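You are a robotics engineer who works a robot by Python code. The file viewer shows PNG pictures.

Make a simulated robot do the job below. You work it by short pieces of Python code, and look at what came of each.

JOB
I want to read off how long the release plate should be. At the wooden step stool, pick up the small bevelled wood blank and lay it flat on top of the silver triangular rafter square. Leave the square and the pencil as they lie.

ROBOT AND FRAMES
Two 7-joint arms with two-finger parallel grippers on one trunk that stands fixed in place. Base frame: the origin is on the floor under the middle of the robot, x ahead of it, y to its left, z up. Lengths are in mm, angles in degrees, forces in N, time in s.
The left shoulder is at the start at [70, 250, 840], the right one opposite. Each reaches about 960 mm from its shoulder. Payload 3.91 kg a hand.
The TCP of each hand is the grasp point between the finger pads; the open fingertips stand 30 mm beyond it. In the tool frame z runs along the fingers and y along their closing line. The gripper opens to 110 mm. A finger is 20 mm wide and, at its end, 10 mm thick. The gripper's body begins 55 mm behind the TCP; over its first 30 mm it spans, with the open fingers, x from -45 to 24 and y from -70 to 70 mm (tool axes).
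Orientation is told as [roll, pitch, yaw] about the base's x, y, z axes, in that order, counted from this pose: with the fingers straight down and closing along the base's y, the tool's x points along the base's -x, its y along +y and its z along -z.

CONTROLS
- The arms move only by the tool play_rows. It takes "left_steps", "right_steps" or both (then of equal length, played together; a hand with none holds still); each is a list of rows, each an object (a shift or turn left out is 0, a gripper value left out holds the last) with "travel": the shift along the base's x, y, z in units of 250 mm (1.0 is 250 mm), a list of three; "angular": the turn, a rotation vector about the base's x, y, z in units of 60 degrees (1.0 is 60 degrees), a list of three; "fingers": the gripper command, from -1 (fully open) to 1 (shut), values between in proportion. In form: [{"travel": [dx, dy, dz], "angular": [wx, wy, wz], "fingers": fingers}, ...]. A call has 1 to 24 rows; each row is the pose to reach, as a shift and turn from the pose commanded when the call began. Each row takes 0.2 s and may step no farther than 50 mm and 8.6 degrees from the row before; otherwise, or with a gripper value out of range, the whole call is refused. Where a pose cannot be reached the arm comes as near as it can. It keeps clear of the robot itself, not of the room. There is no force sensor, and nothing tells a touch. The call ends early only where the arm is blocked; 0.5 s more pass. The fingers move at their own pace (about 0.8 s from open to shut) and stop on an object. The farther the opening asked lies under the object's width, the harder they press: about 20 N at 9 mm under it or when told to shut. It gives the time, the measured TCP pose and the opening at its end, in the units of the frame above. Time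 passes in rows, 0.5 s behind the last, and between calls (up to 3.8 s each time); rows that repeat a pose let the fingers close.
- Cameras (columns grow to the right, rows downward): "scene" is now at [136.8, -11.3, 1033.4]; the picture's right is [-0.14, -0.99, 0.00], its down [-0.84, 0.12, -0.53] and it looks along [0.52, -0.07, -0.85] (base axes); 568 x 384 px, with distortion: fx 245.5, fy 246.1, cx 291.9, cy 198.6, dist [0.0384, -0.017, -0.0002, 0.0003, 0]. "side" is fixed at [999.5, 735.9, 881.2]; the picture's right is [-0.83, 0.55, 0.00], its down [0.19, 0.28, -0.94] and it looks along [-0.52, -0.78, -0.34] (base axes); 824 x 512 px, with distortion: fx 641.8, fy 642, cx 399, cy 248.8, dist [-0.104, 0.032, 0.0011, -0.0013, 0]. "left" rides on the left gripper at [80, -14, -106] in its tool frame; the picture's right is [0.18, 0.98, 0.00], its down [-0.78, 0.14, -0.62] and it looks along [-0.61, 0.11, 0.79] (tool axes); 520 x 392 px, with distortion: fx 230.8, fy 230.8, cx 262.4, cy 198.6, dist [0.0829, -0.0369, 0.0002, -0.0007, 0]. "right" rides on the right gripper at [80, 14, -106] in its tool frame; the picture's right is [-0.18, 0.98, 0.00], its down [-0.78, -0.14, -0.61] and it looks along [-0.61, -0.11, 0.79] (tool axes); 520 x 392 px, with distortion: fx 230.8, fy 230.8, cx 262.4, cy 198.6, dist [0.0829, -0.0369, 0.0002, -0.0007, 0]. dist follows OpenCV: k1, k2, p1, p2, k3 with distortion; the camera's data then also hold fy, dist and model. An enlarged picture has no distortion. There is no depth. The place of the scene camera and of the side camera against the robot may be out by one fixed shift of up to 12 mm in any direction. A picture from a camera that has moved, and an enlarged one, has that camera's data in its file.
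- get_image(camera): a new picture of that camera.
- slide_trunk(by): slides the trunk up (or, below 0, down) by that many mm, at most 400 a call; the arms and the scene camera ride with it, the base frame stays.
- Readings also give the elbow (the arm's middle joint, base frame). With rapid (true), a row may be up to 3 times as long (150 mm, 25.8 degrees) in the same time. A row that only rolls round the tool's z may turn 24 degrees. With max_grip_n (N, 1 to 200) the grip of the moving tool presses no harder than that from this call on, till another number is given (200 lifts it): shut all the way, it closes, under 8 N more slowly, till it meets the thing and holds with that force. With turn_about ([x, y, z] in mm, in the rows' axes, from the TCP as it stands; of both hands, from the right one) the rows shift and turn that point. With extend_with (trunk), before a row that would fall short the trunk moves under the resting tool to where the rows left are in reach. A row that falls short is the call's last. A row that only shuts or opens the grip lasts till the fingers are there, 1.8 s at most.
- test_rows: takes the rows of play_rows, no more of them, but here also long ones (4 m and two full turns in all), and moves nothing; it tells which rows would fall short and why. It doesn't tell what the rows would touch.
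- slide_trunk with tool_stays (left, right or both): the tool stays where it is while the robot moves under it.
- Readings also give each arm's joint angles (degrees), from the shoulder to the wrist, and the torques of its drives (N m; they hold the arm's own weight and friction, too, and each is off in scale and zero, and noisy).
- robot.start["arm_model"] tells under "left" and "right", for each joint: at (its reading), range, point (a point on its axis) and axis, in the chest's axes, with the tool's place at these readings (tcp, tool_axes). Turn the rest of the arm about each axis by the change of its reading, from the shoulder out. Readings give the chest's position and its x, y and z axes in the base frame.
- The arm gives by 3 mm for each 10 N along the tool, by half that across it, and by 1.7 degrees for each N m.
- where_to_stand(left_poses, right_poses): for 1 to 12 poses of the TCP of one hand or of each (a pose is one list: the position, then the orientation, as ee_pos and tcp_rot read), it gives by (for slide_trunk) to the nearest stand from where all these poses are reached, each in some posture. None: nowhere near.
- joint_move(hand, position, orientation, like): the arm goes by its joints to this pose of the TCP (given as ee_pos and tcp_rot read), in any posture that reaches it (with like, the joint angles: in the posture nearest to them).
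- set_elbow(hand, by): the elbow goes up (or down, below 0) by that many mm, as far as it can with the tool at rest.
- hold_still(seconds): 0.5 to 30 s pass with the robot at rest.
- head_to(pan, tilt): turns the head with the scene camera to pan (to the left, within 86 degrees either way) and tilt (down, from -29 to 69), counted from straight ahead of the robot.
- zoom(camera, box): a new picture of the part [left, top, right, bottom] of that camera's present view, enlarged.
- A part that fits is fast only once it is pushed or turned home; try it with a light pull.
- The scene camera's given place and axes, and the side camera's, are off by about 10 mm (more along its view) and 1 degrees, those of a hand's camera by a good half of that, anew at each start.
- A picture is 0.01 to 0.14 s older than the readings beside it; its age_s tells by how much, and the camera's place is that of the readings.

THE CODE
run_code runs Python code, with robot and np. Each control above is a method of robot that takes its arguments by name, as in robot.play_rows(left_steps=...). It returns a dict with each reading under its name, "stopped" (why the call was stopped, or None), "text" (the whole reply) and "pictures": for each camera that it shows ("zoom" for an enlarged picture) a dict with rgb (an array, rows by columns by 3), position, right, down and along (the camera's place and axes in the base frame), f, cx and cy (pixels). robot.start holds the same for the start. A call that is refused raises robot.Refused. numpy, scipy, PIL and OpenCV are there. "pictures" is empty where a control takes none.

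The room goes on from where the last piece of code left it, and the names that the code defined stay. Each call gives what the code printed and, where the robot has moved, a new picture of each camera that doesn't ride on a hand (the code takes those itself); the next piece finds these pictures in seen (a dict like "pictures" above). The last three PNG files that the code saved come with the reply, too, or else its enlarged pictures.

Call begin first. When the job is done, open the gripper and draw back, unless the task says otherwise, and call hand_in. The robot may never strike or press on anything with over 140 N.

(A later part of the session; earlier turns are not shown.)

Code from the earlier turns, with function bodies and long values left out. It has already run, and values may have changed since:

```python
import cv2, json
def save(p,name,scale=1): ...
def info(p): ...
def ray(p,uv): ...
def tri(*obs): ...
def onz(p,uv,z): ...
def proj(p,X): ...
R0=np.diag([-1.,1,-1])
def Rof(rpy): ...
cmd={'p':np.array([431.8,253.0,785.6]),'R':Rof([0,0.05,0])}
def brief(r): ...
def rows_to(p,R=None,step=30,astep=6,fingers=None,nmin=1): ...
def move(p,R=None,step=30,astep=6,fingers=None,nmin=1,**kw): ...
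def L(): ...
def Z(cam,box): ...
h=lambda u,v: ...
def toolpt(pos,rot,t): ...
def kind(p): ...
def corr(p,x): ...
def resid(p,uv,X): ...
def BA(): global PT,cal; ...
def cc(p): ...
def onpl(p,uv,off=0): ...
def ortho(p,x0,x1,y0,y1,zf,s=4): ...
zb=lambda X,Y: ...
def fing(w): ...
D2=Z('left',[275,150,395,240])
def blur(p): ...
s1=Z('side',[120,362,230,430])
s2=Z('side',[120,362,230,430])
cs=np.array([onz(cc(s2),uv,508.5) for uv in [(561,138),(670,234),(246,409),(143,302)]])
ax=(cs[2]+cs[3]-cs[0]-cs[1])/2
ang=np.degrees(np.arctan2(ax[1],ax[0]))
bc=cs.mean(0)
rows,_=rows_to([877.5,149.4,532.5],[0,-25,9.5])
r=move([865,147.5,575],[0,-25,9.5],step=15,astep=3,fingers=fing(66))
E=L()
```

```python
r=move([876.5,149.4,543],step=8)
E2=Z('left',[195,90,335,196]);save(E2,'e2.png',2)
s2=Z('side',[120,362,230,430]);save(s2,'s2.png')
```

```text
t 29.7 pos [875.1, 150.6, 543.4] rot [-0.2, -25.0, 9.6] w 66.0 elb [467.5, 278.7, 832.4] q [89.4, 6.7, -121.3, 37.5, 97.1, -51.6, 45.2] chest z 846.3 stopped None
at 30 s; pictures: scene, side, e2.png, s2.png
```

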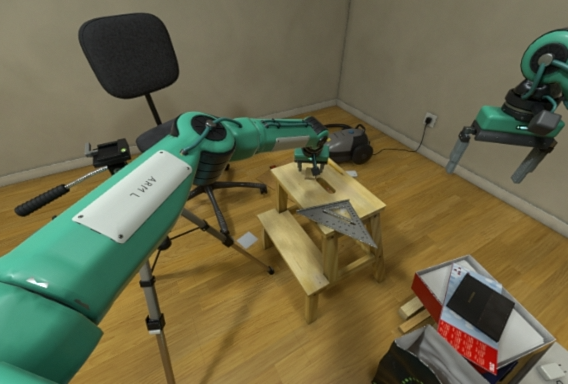

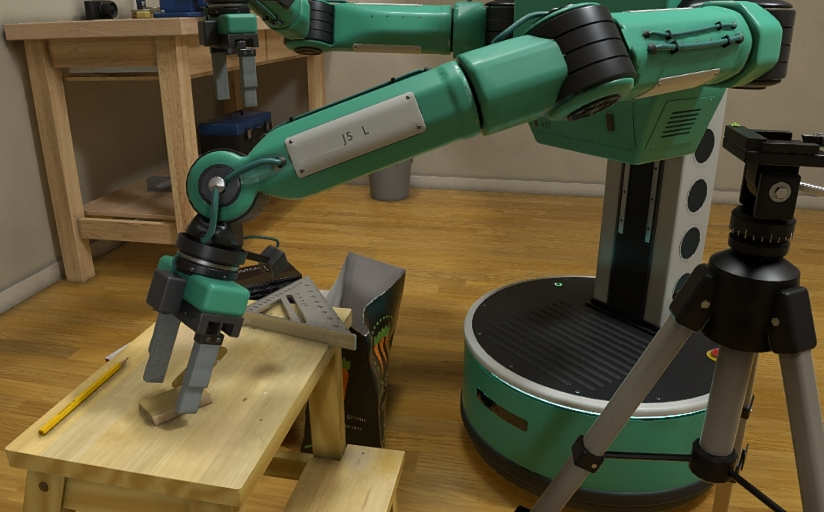

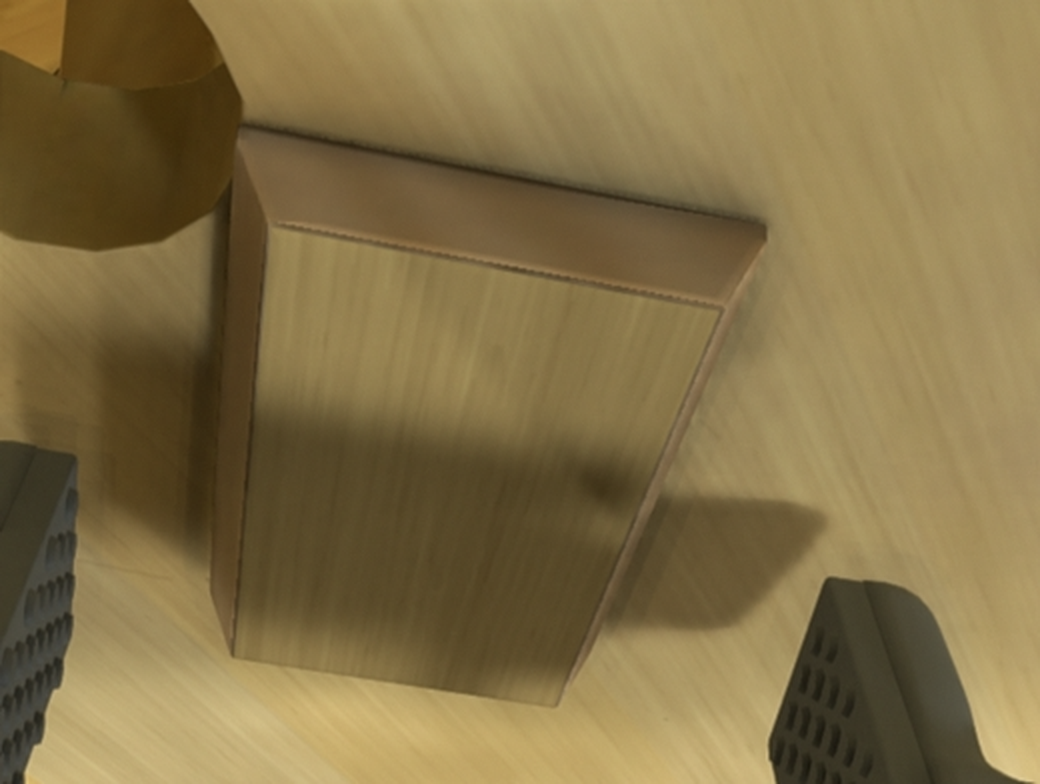

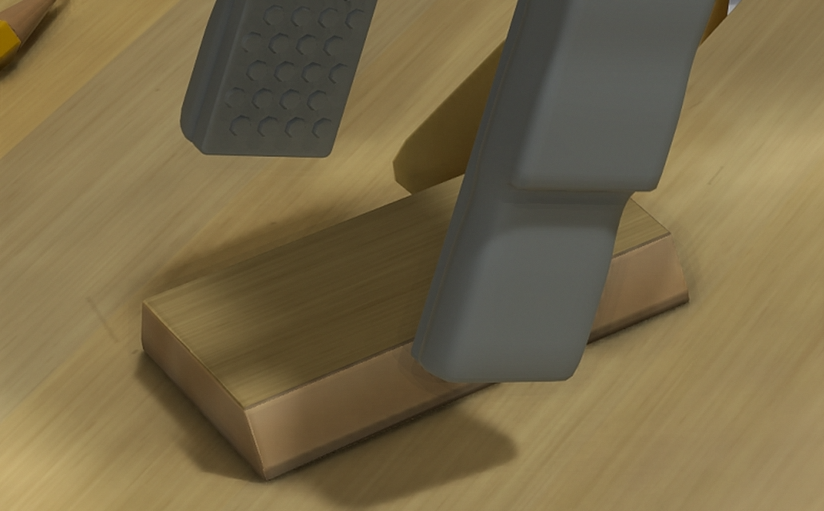

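```python
pairs=[((271,224),(561,138)),((723,308),(670,234)),((557,706),(246,409)),((234,657),(143,302))]
Q=[]
for a,b in pairs:
    X,e=tri((cc(E2),h(*a)),(cc(s2),b));print(X,e);Q.append(X)
Q=np.array(Q);print(Q.mean(0))
pos,rot=r['left_ee_pos'],r['left_tcp_rot']
for t in ([10,-33.5,30],[-10,-33.5,30],[10,33.5,30]):
    X=toolpt(pos,rot,t);print(X.round(1),proj(cc(s2),X)[0].round(),((proj(cc(E2),X)[0]+.5)*2).round())
print(tri((cc(E2),h(77,453)),(cc(s2),(331,158))))
```

```text
[854.1 127.6 509.7] [0.8, 0.8]
[848.7 161.6 509.4] [0.8, 0.8]
[909.1 171.4 509.2] [0.6, 0.6]
[915.  137.3 509.4] [0.5, 0.5]
[881.725 149.475 509.425]
[884.2 118.1 512.1] [329. 154.] [ 88. 450.]
[902.1 121.1 520.5] [198. 150.] [ 78. 644.]
[873.1 184.1 511.9] [536. 349.] [834. 574.]
(array([884.4, 117.6, 511.8]), [0.7, 0.7])
at 30 s; pictures: none, as the robot has not moved
```

```python
r=move([878.3,148.6,532.6],step=4)
print(toolpt(r['left_ee_pos'],r['left_tcp_rot'],[10,33,30]),toolpt(r['left_ee_pos'],r['left_tcp_rot'],[10,-33,30]))
s2=Z('side',[120,362,230,430]);save(s2,'s2a.png')
r=robot.play_rows(left_steps=[{'fingers':1},{'fingers':1},{'fingers':1}],max_grip_n=7);brief(r)
E2=Z('left',[195,100,335,206]);save(E2,'e2.png',2)
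s2=Z('side',[120,362,230,430]);save(s2,'s2.png')
```

```text
t 31.3 pos [876.2, 149.8, 534.1] rot [-0.2, -25.0, 9.6] w 66.0 elb [468.2, 270.8, 822.8] q [88.0, 5.8, -120.8, 35.2, 97.0, -51.4, 44.1] chest z 846.3 stopped None
[874.32689204 182.84547109 502.58035047] [885.23756169 117.75389183 502.78914837]
t 33.9 pos [877.5, 148.7, 534.3] rot [0.1, -24.8, 9.4] w 39.3 elb [469.6, 272.8, 819.0] q [88.1, 5.8, -120.6, 35.2, 96.7, -51.8, 44.0] chest z 846.3 stopped None
at 34 s; pictures: scene, side, s2a.png, e2.png, s2.png
```

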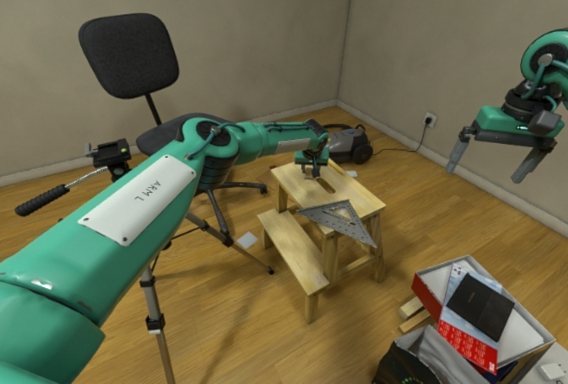

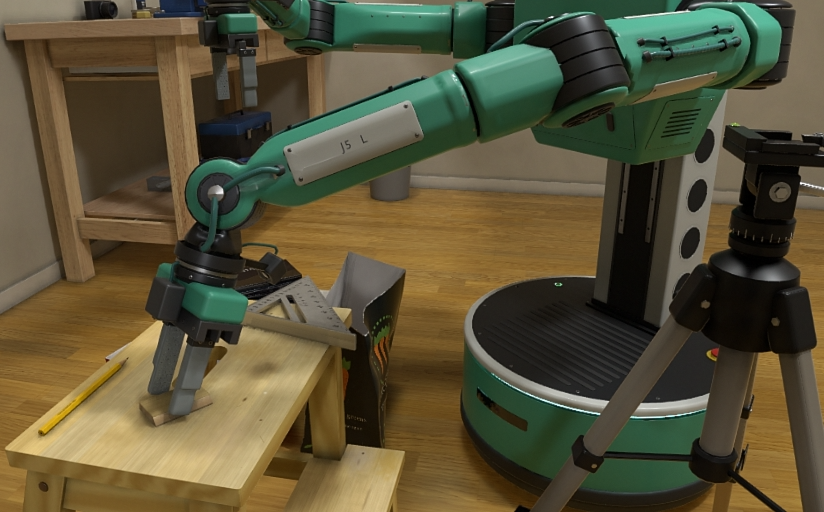

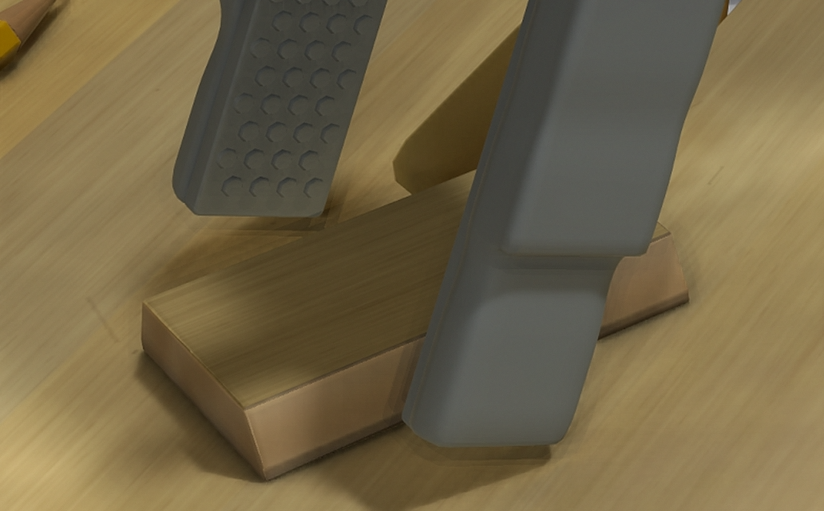

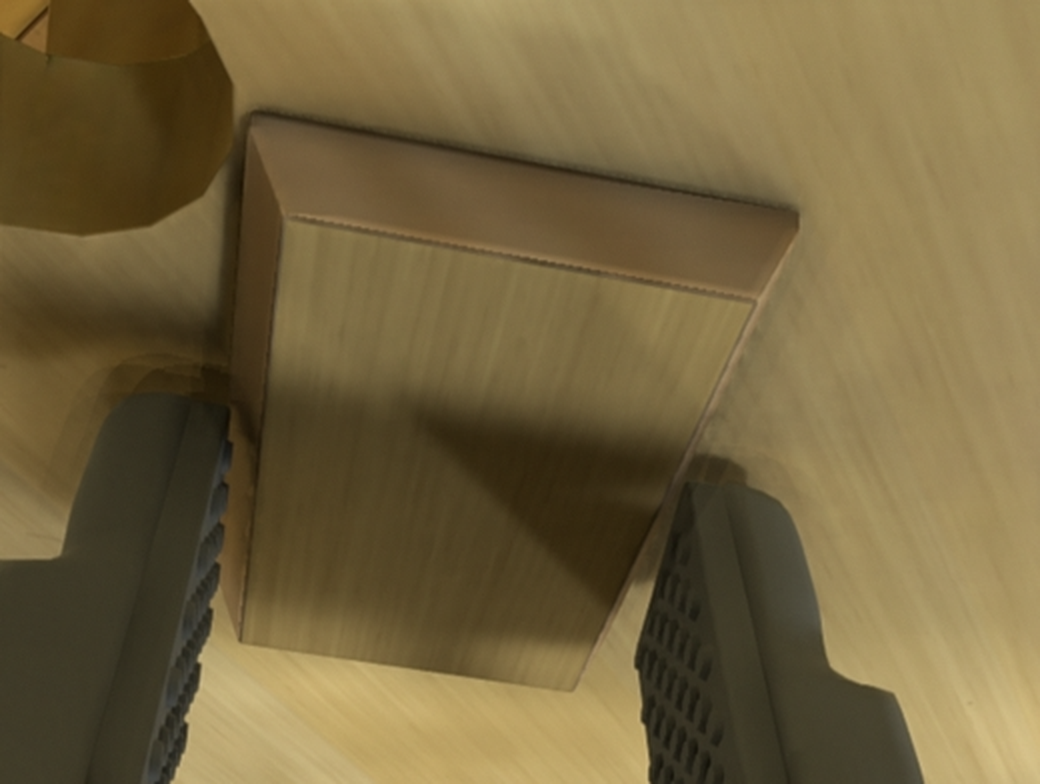

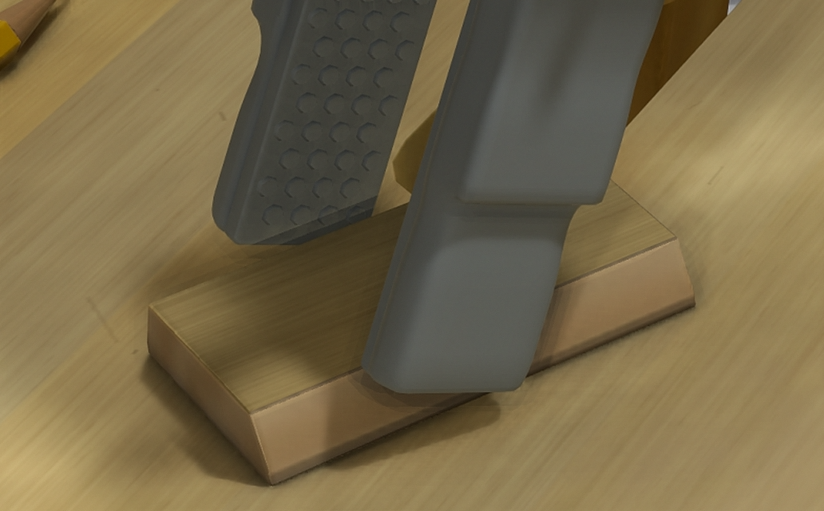

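```python
r=move([876.5,148.6,538.5],step=2)
E2=Z('left',[195,100,335,206]);save(E2,'e2.png',2)
s2=Z('side',[120,362,230,430]);save(s2,'s2.png')
```

```text
t 35.2 pos [875.7, 148.6, 541.4] rot [0.0, -24.9, 9.4] w 32.4 elb [471.8, 277.8, 830.3] q [88.9, 6.4, -120.5, 36.8, 96.3, -51.9, 45.0] chest z 846.4 stopped None
at 37 s; pictures: scene, side, e2.png, s2.png
```

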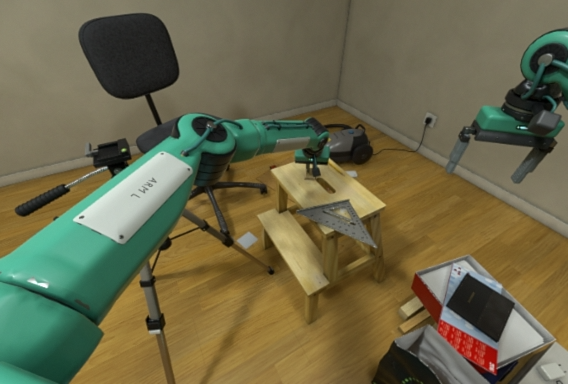

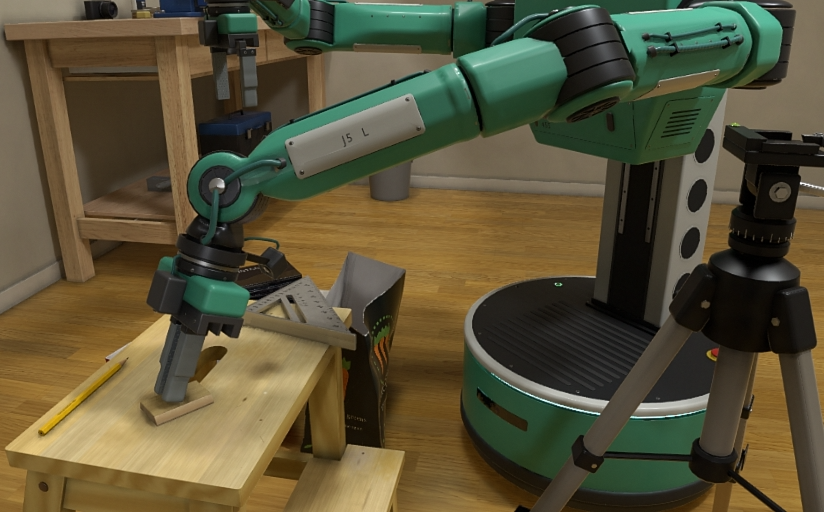

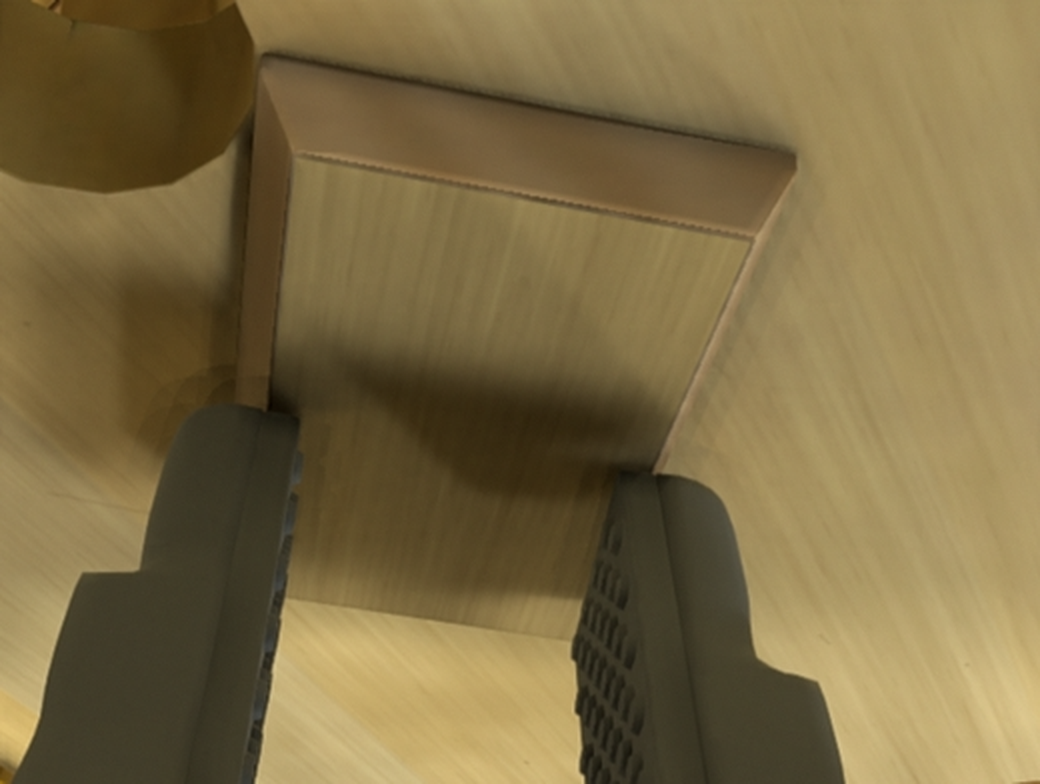

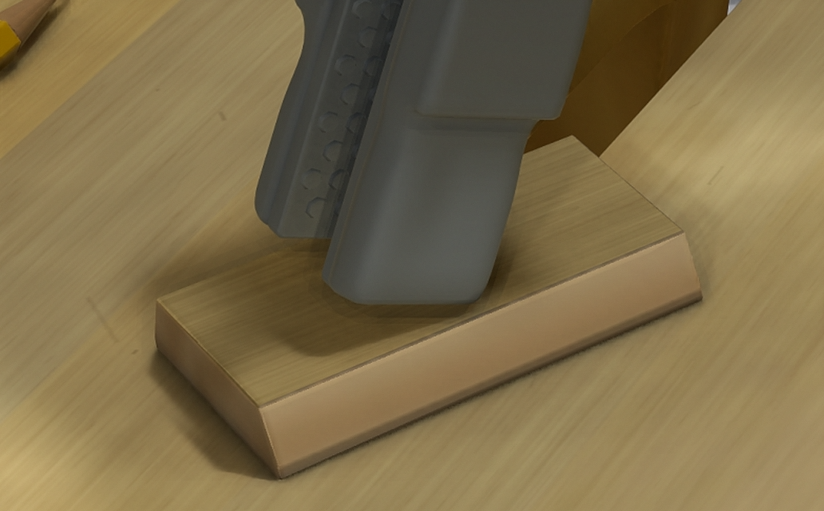

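```python
cs=np.array([onz(cc(s2),uv,509.2) for uv in [(572,136),(683,231),(260,406),(157,299)]]);print(cs,cs.mean(0))
ax=(cs[2]+cs[3]-cs[0]-cs[1])/2;ang=np.degrees(np.arctan2(ax[1],ax[0]));print(ang)
print('hole',[onz(cc(E),h(*uv),499.5)[:2] for uv in [(345,0),(400,55),(460,148),(468,175),(450,200),(415,199),(385,182),(240,0)]])
r=move([872,148.6,560],step=8,fingers=fing(18))
rows,_=rows_to([911,154.4,532.5],[0,-38,9.5]);print(robot.test_rows(left_steps=rows)['text'])
r=move([909,153.6,552],[0,-38,9.5],step=8,astep=2.5)
save(L(),'l.png',2)
```

```text
[[852.1 128.2 509.2]
 [846.3 162.5 509.2]
 [907.1 172.6 509.2]
 [913.  138.2 509.2]] [879.625 150.375 509.2  ]
9.378322058340062
hole [array([823.8,  84.4]), array([830.8,  98.5]), array([850. , 119.1]), array([858.2, 123.7]), array([870.5, 120. ]), array([875.3, 108.2]), array([872.6,  97.6]), array([833.9,  59.5])]
t 38.0 pos [871.5, 149.8, 561.4] rot [0.2, -25.0, 9.4] w 17.7 elb [468.4, 286.5, 849.5] q [92.8, 7.7, -123.6, 41.5, 98.5, -52.1, 47.1] chest z 840.9 stopped None
every row is in reach
t 39.6 pos [908.4, 153.5, 553.9] rot [0.0, -37.7, 9.4] w 17.7 elb [473.2, 278.3, 826.6] q [89.8, 6.0, -124.4, 37.8, 85.8, -42.0, 55.2] chest z 840.2 stopped None
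at 40 s; pictures: scene, side, l.png
```

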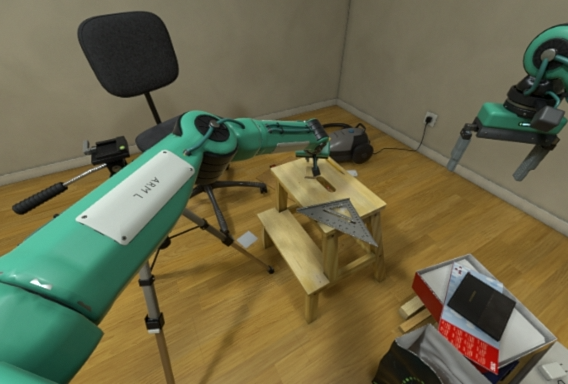

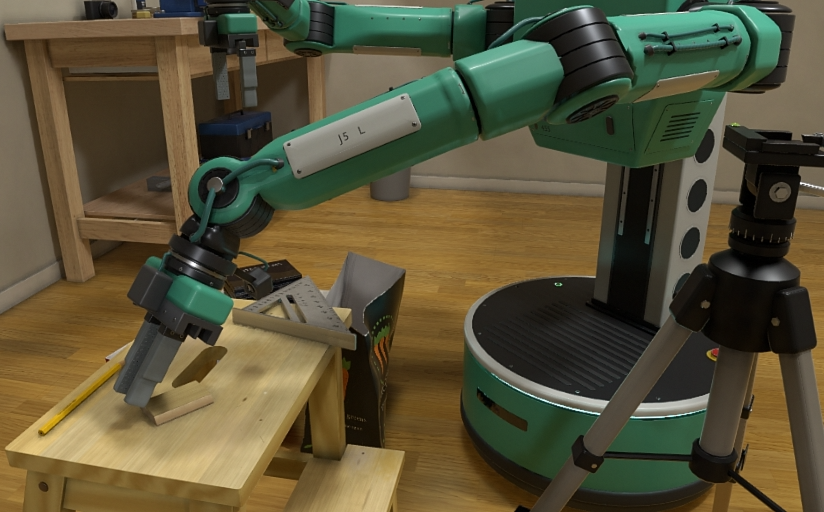

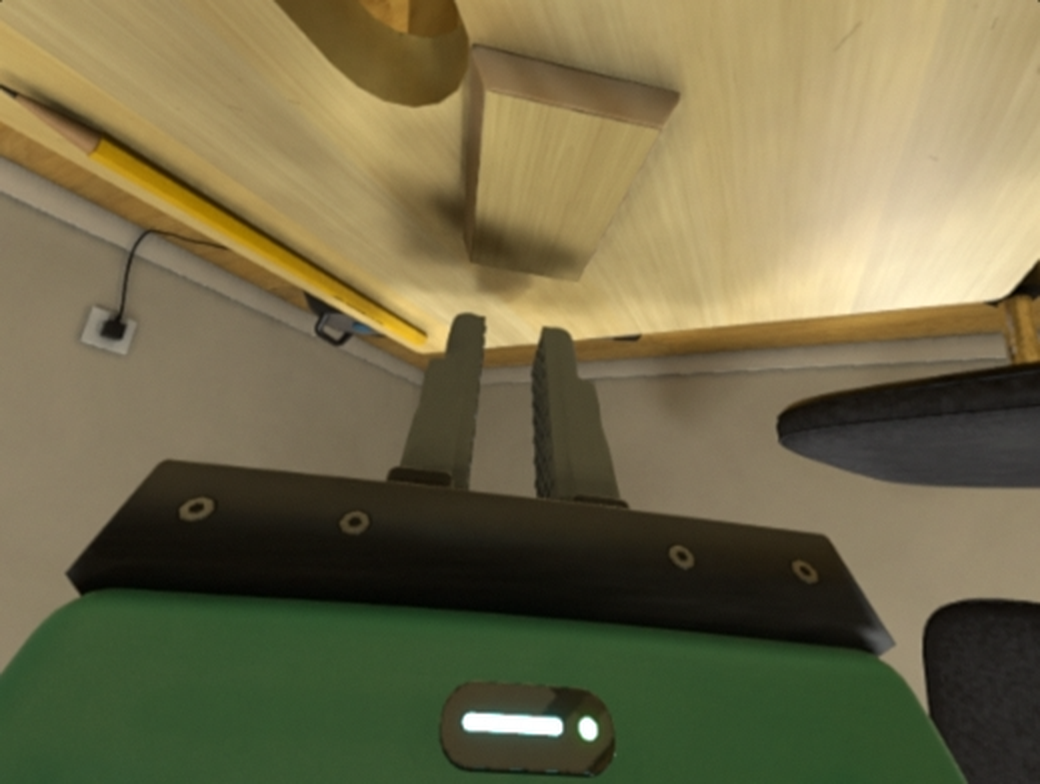

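```python
r=move([912,155.2,531.8],step=4)
print(toolpt(r['left_ee_pos'],r['left_tcp_rot'],[10,0,30]))
s2=Z('side',[110,362,220,430]);save(s2,'s2a.png')
def tcp_for_corner(c,rot): return np.array(c,float)-Rof(rot).as_matrix()@R0@np.array([10,0,30.])
rot=[0,-34,8]
r=move(tcp_for_corner([890,157,501.8],rot),rot,step=3)
print(toolpt(r['left_ee_pos'],r['left_tcp_rot'],[10,0,30]))
s2=Z('side',[130,355,240,423]);save(s2,'s2.png');save(L(),'l.png',2)
```

```text
t 41.1 pos [911.5, 156.1, 533.6] rot [0.0, -37.7, 9.4] w 17.7 elb [469.6, 270.2, 812.1] q [87.3, 5.1, -123.7, 34.5, 85.6, -41.0, 53.7] chest z 840.2 stopped None
[921.79347551 157.80407382 503.74802361]
t 43.6 pos [880.6, 156.6, 533.6] rot [-0.1, -34.2, 7.9] w 17.7 elb [466.2, 307.5, 825.6] q [88.6, 10.6, -119.7, 45.7, 80.3, -44.3, 57.0] chest z 845.8 stopped None
[889.11732693 157.72901524 503.16678678]
at 44 s; pictures: scene, side, s2a.png, s2.png, l.png
```

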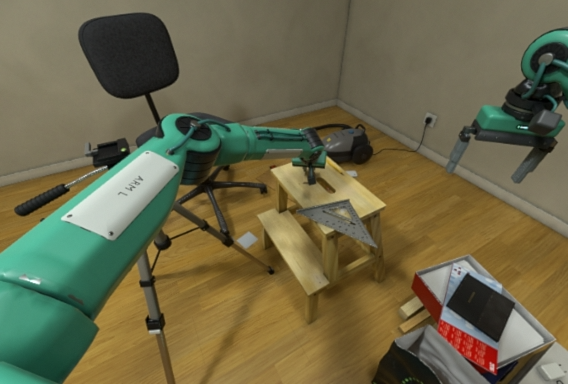

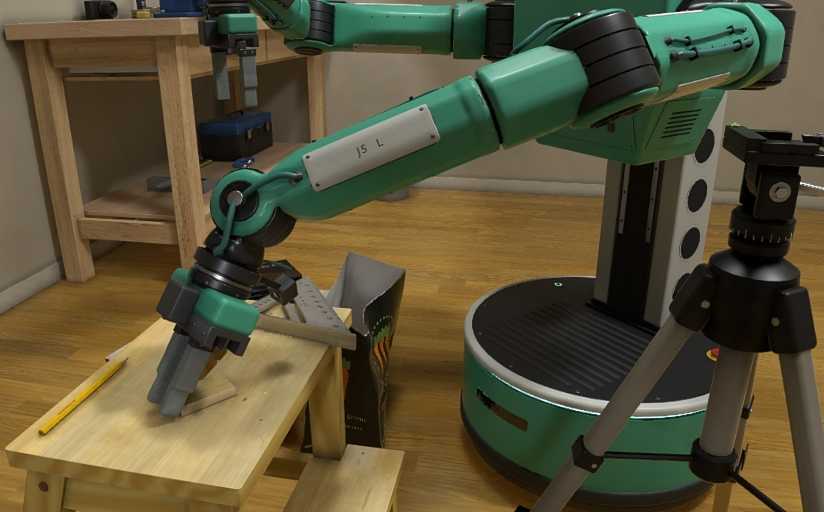

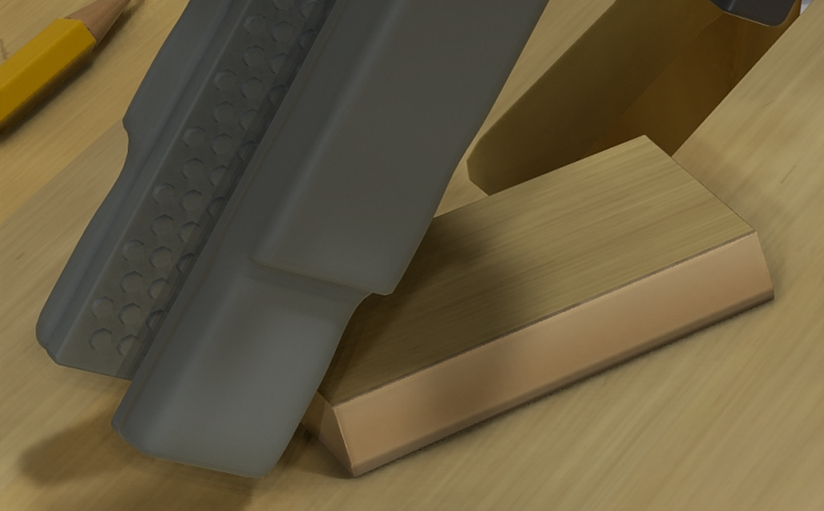

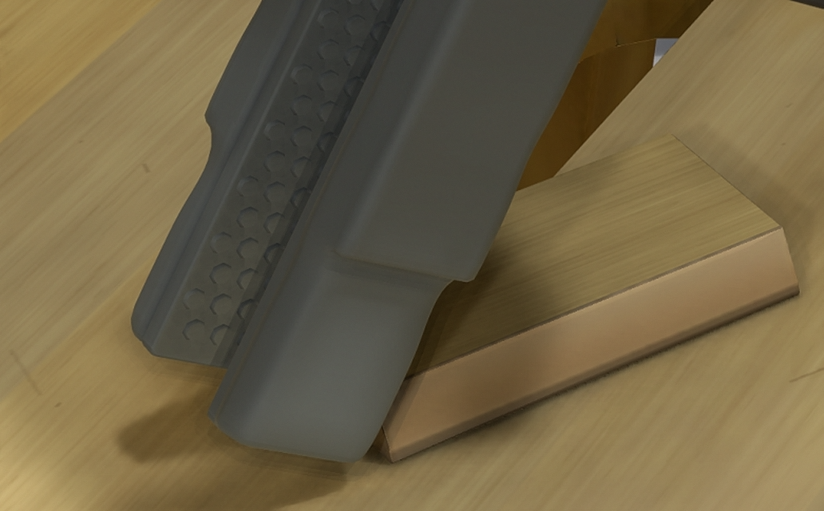

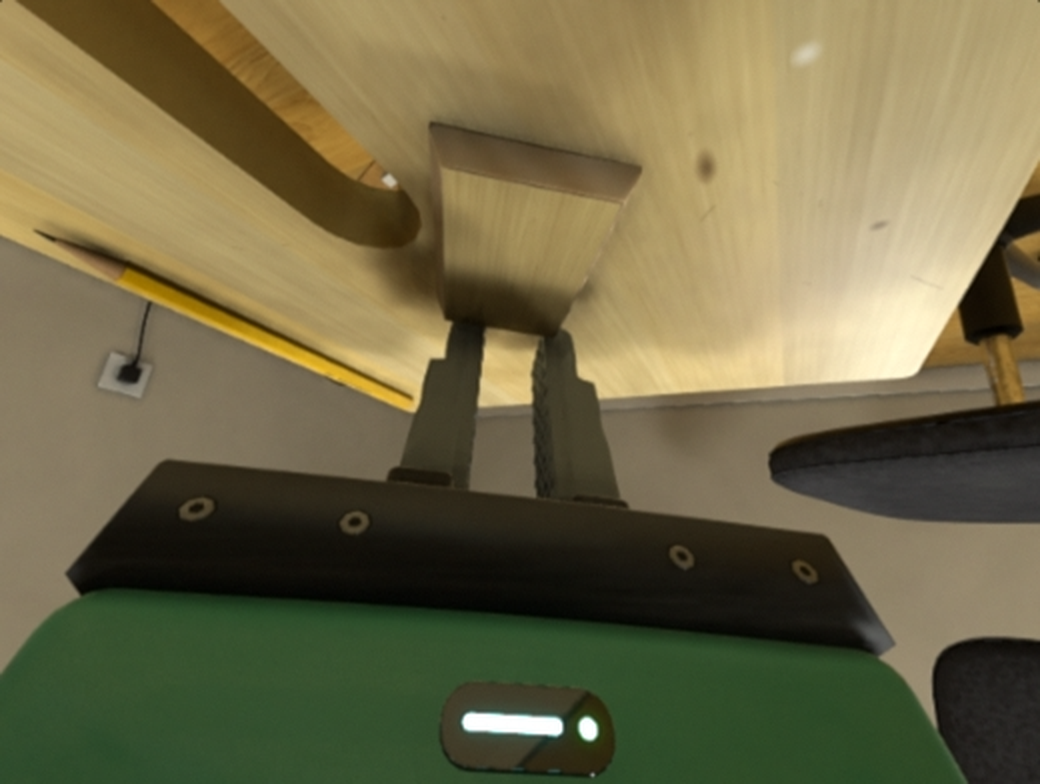

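```python
rot=[0,-24,7]
r=move(tcp_for_corner([858,158,501.8],rot),rot,step=4)
print(toolpt(r['left_ee_pos'],r['left_tcp_rot'],[10,0,30]))
rot=[0,-14,6]
r=move(tcp_for_corner([827,159,501.8],rot),rot,step=4)
print(toolpt(r['left_ee_pos'],r['left_tcp_rot'],[10,0,30]))
r=move(cmd['p']+[5,0.5,1],step=3)
r=move(cmd['p']+[-3,0,45],step=10)
save(L(),'l.png',2)
```

```text
t 45.7 pos [853.2, 157.9, 533.4] rot [0.3, -23.9, 7.0] w 17.7 elb [467.9, 318.5, 824.1] q [88.6, 12.1, -115.1, 46.4, 88.3, -53.3, 47.7] chest z 845.8 stopped None
[856.16995077 158.42292265 501.92134145]
t 47.6 pos [829.0, 160.1, 533.4] rot [-0.2, -14.2, 6.1] w 17.7 elb [462.9, 324.5, 822.7] q [88.0, 13.0, -111.3, 45.7, 94.6, -61.7, 40.7] chest z 845.8 stopped None
[826.68907363 159.74771737 501.86374283]
t 48.4 pos [832.4, 161.5, 535.4] rot [-0.2, -14.2, 6.1] w 17.7 elb [465.9, 317.5, 821.3] q [87.7, 12.4, -110.9, 43.9, 94.8, -62.1, 39.5] chest z 845.8 stopped None
t 50.0 pos [831.5, 160.3, 580.8] rot [-0.1, -14.1, 6.1] w 17.7 elb [464.1, 326.9, 853.1] q [90.5, 13.9, -109.5, 47.1, 94.3, -65.0, 40.7] chest z 856.6 stopped None
at 50 s; pictures: scene, side, l.png
```

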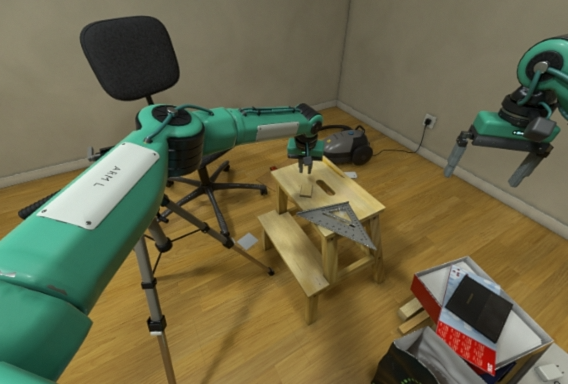

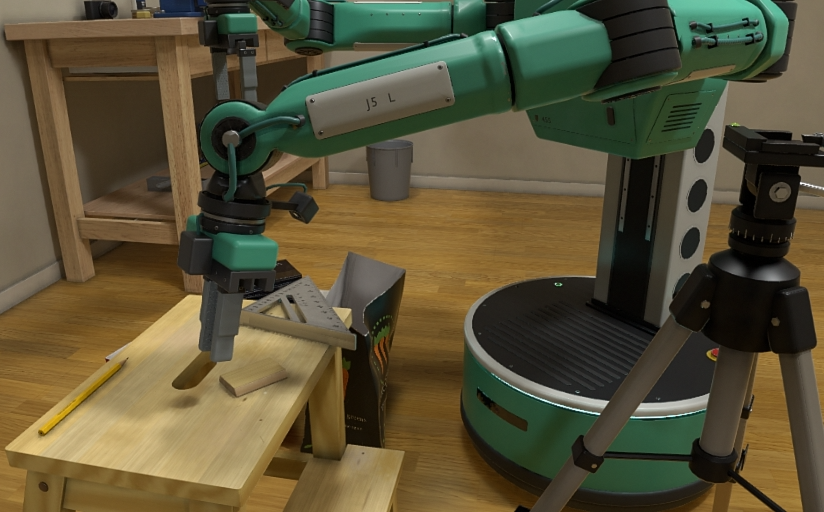

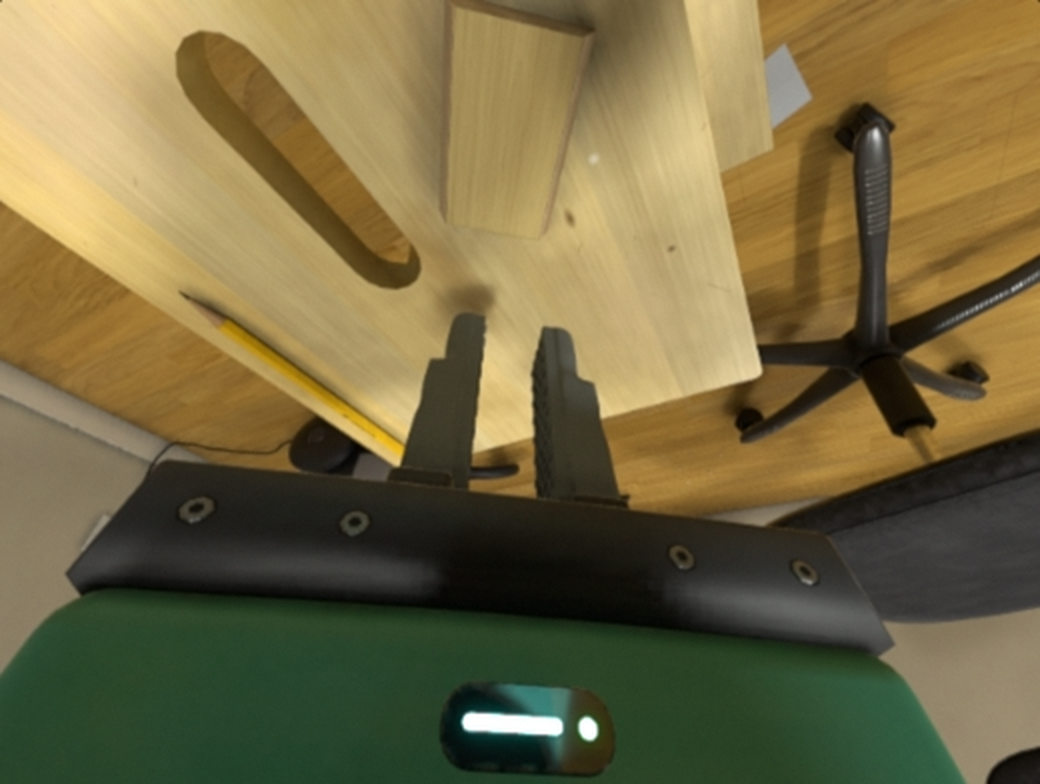

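```python
r=robot.set_elbow(hand='left',by=50);brief(r)
r=move([793,155,580],[0,0,-84],astep=6,fingers=fing(84))
c=proj(cc(L()),[793,155,505])[0]
G2=Z('left',[c[0]-70,c[1]-53,c[0]+70,c[1]+53]);save(G2,'g2.png',2)
s2=Z('side',[200,345,310,413]);save(s2,'s2.png')
```

```text
t 51.2 pos [831.5, 160.3, 580.6] rot [-0.1, -14.1, 6.1] w 17.7 elb [462.0, 299.6, 899.3] q [98.9, 9.2, -133.4, 47.3, 118.0, -55.7, 37.5] chest z 851.6 stopped None
t 54.8 pos [791.4, 155.9, 581.6] rot [-0.1, 0.2, -84.2] w 84.0 elb [468.3, 312.0, 863.7] q [92.4, 11.9, -114.8, 44.1, 109.4, -75.0, -55.0] chest z 856.0 stopped None
at 55 s; pictures: scene, side, g2.png, s2.png
```

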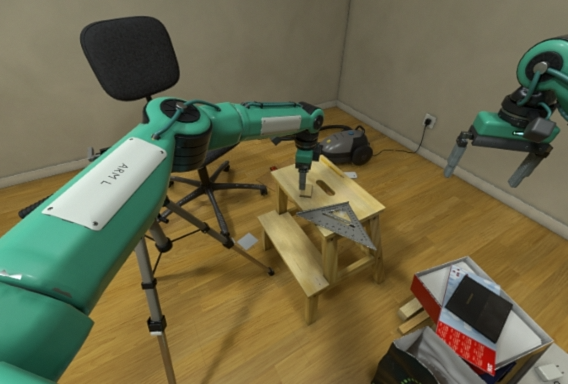

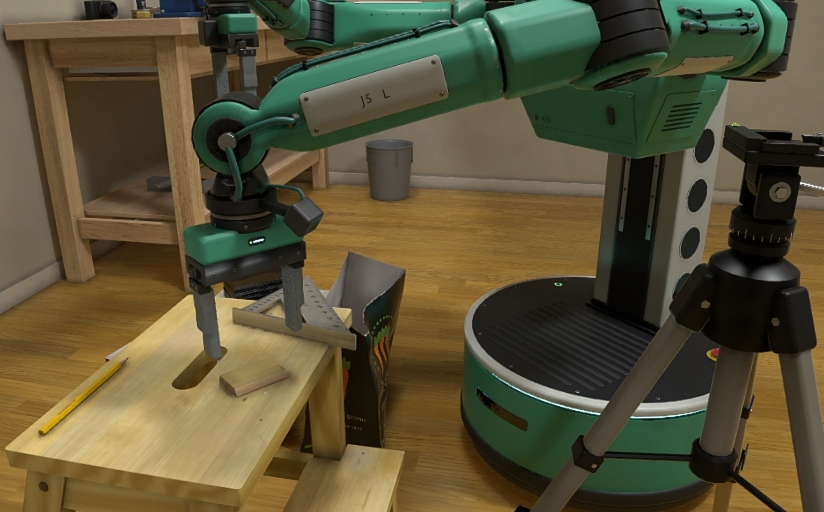

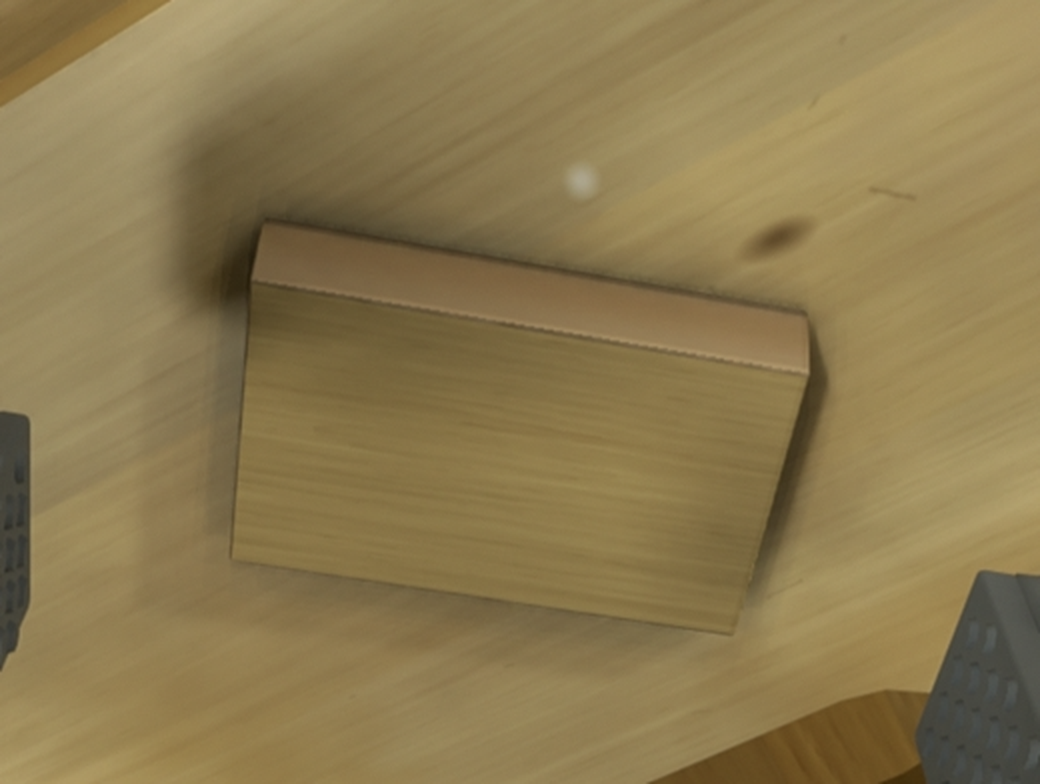

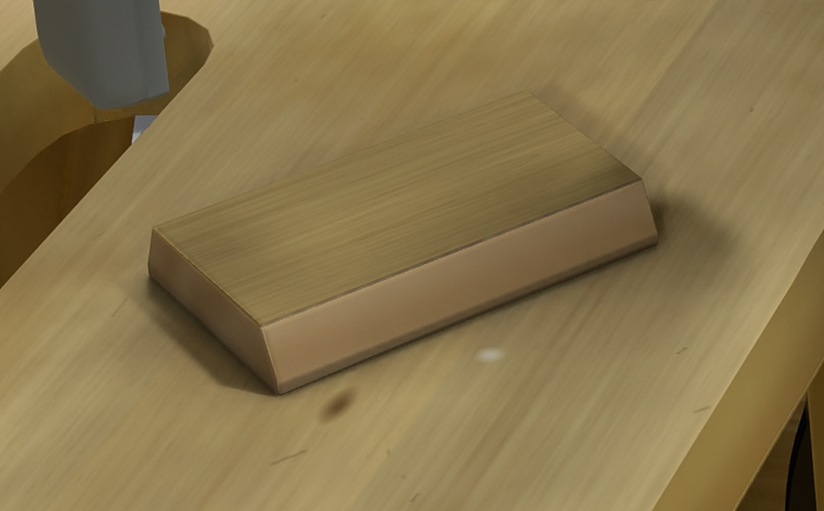

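```python
pairs=[((232,559),(530,91)),((251,281),(642,179)),((809,374),(262,326)),((733,634),(154,227))]
Q=[]
for a,b in pairs:
    X,e=tri((cc(G2),h(*a)),(cc(s2),b));print(X,e);Q.append(X)
Q=np.array(Q);bc=Q.mean(0);ax=(Q[2]+Q[3]-Q[0]-Q[1])/2;ang=np.degrees(np.arctan2(ax[1],ax[0]));print(bc,ang)
r=robot.set_elbow(hand='left',by=35);brief(r)
r=move([bc[0]+1,bc[1]-0.5,545],[0,0,ang-90],step=8)
r=move([bc[0]+1,bc[1]-0.5,532],step=3)
G2=Z('left',[180,110,330,223]);save(G2,'g2.png',2)
s2=Z('side',[200,345,310,413]);save(s2,'s2.png')
```

```text
[765.5 127.  510.1] [0.0, 0.0]
[761.5 160.8 509.8] [0.2, 0.2]
[822.5 167.9 509.6] [0.3, 0.3]
[826.5 133.4 509.6] [0.6, 0.6]
[794.    147.275 509.775] 6.314417667795504
t 55.9 pos [791.5, 155.9, 581.7] rot [-0.1, 0.1, -84.1] w 84.0 elb [464.8, 288.9, 902.1] q [98.0, 8.2, -133.1, 44.2, 127.7, -68.6, -58.5] chest z 855.6 stopped None
t 57.4 pos [793.0, 146.7, 546.7] rot [-0.3, 0.3, -83.5] w 84.0 elb [469.4, 285.5, 858.5] q [91.9, 7.8, -125.2, 40.2, 119.2, -69.9, -57.0] chest z 856.0 stopped None
t 58.8 pos [793.3, 147.1, 533.9] rot [-0.2, 0.2, -83.5] w 84.0 elb [467.8, 282.7, 847.8] q [90.4, 7.2, -124.9, 38.6, 118.7, -69.5, -57.6] chest z 856.0 stopped None
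at 59 s; pictures: scene, side, g2.png, s2.png
```

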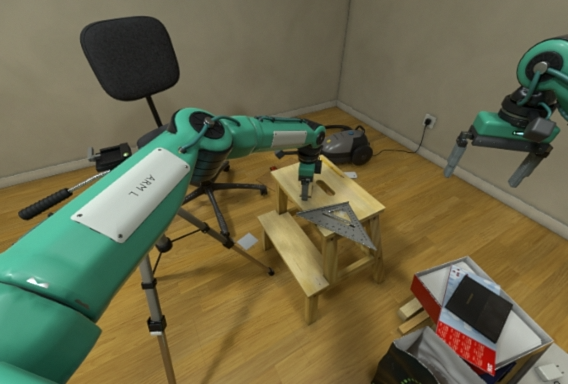

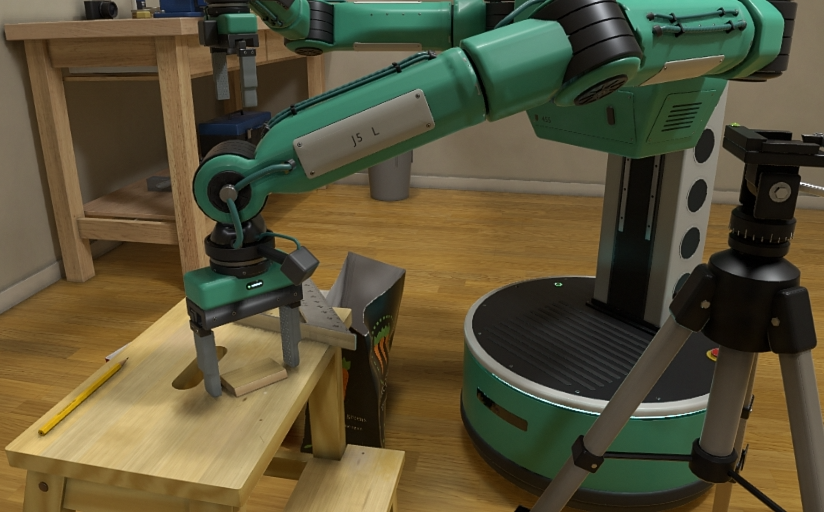

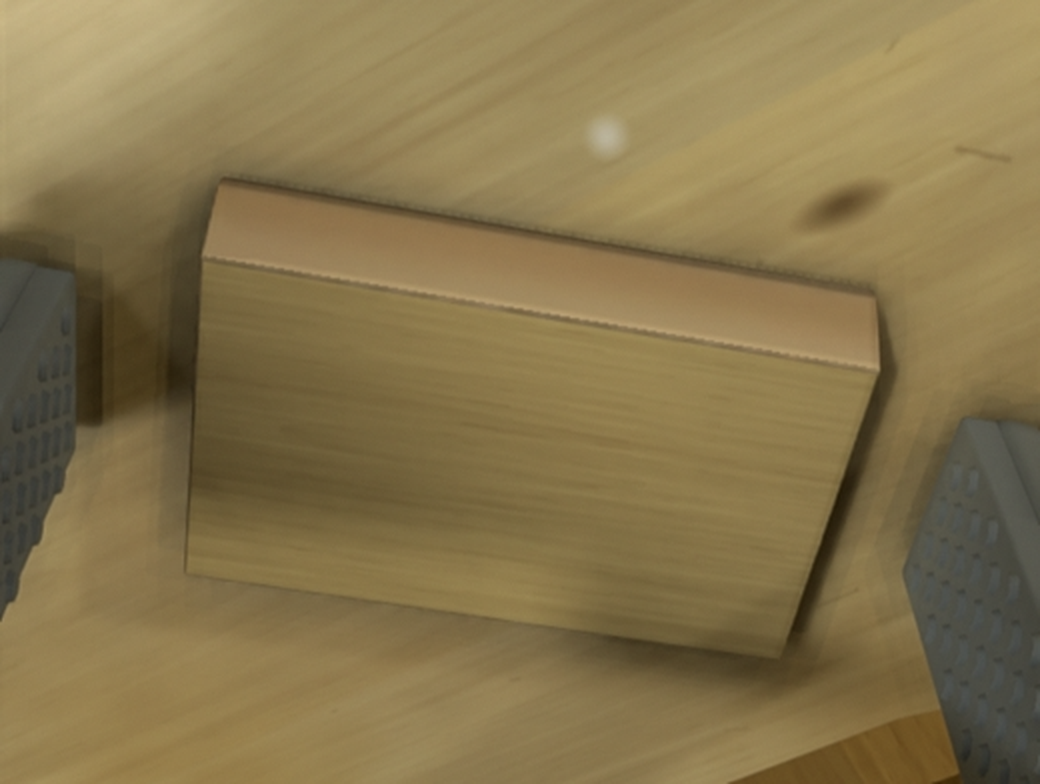

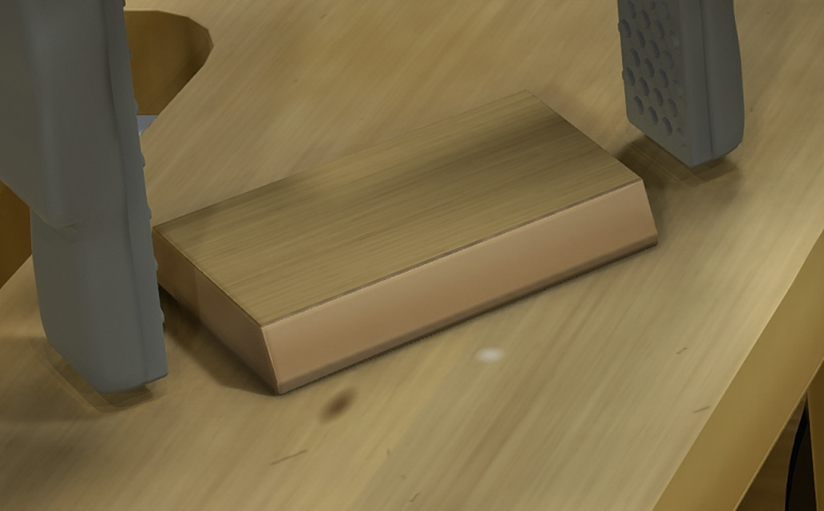

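```python
r=move(cmd['p']+[0.3,0,-1.6],nmin=2)
r=robot.play_rows(left_steps=[{'fingers':1},{'fingers':1},{'fingers':1}],max_grip_n=14);brief(r)
gpos,grot=np.array(r['left_ee_pos']),r['left_tcp_rot']
G3=Z('left',[180,110,330,223]);save(G3,'g2.png',2)
s3=Z('side',[200,345,310,413]);save(s3,'s2.png')
```

```text
t 59.3 pos [793.8, 147.8, 531.6] rot [-0.3, 0.2, -83.5] w 84.0 elb [469.0, 284.5, 847.6] q [90.3, 7.3, -124.9, 38.5, 118.7, -69.4, -57.7] chest z 856.0 stopped None
t 60.9 pos [793.6, 147.8, 531.1] rot [-0.1, 0.1, -83.6] w 61.5 elb [466.6, 282.9, 845.1] q [90.3, 7.4, -124.8, 38.9, 118.4, -69.1, -57.5] chest z 856.0 stopped None
at 61 s; pictures: scene, side, g2.png, s2.png
```

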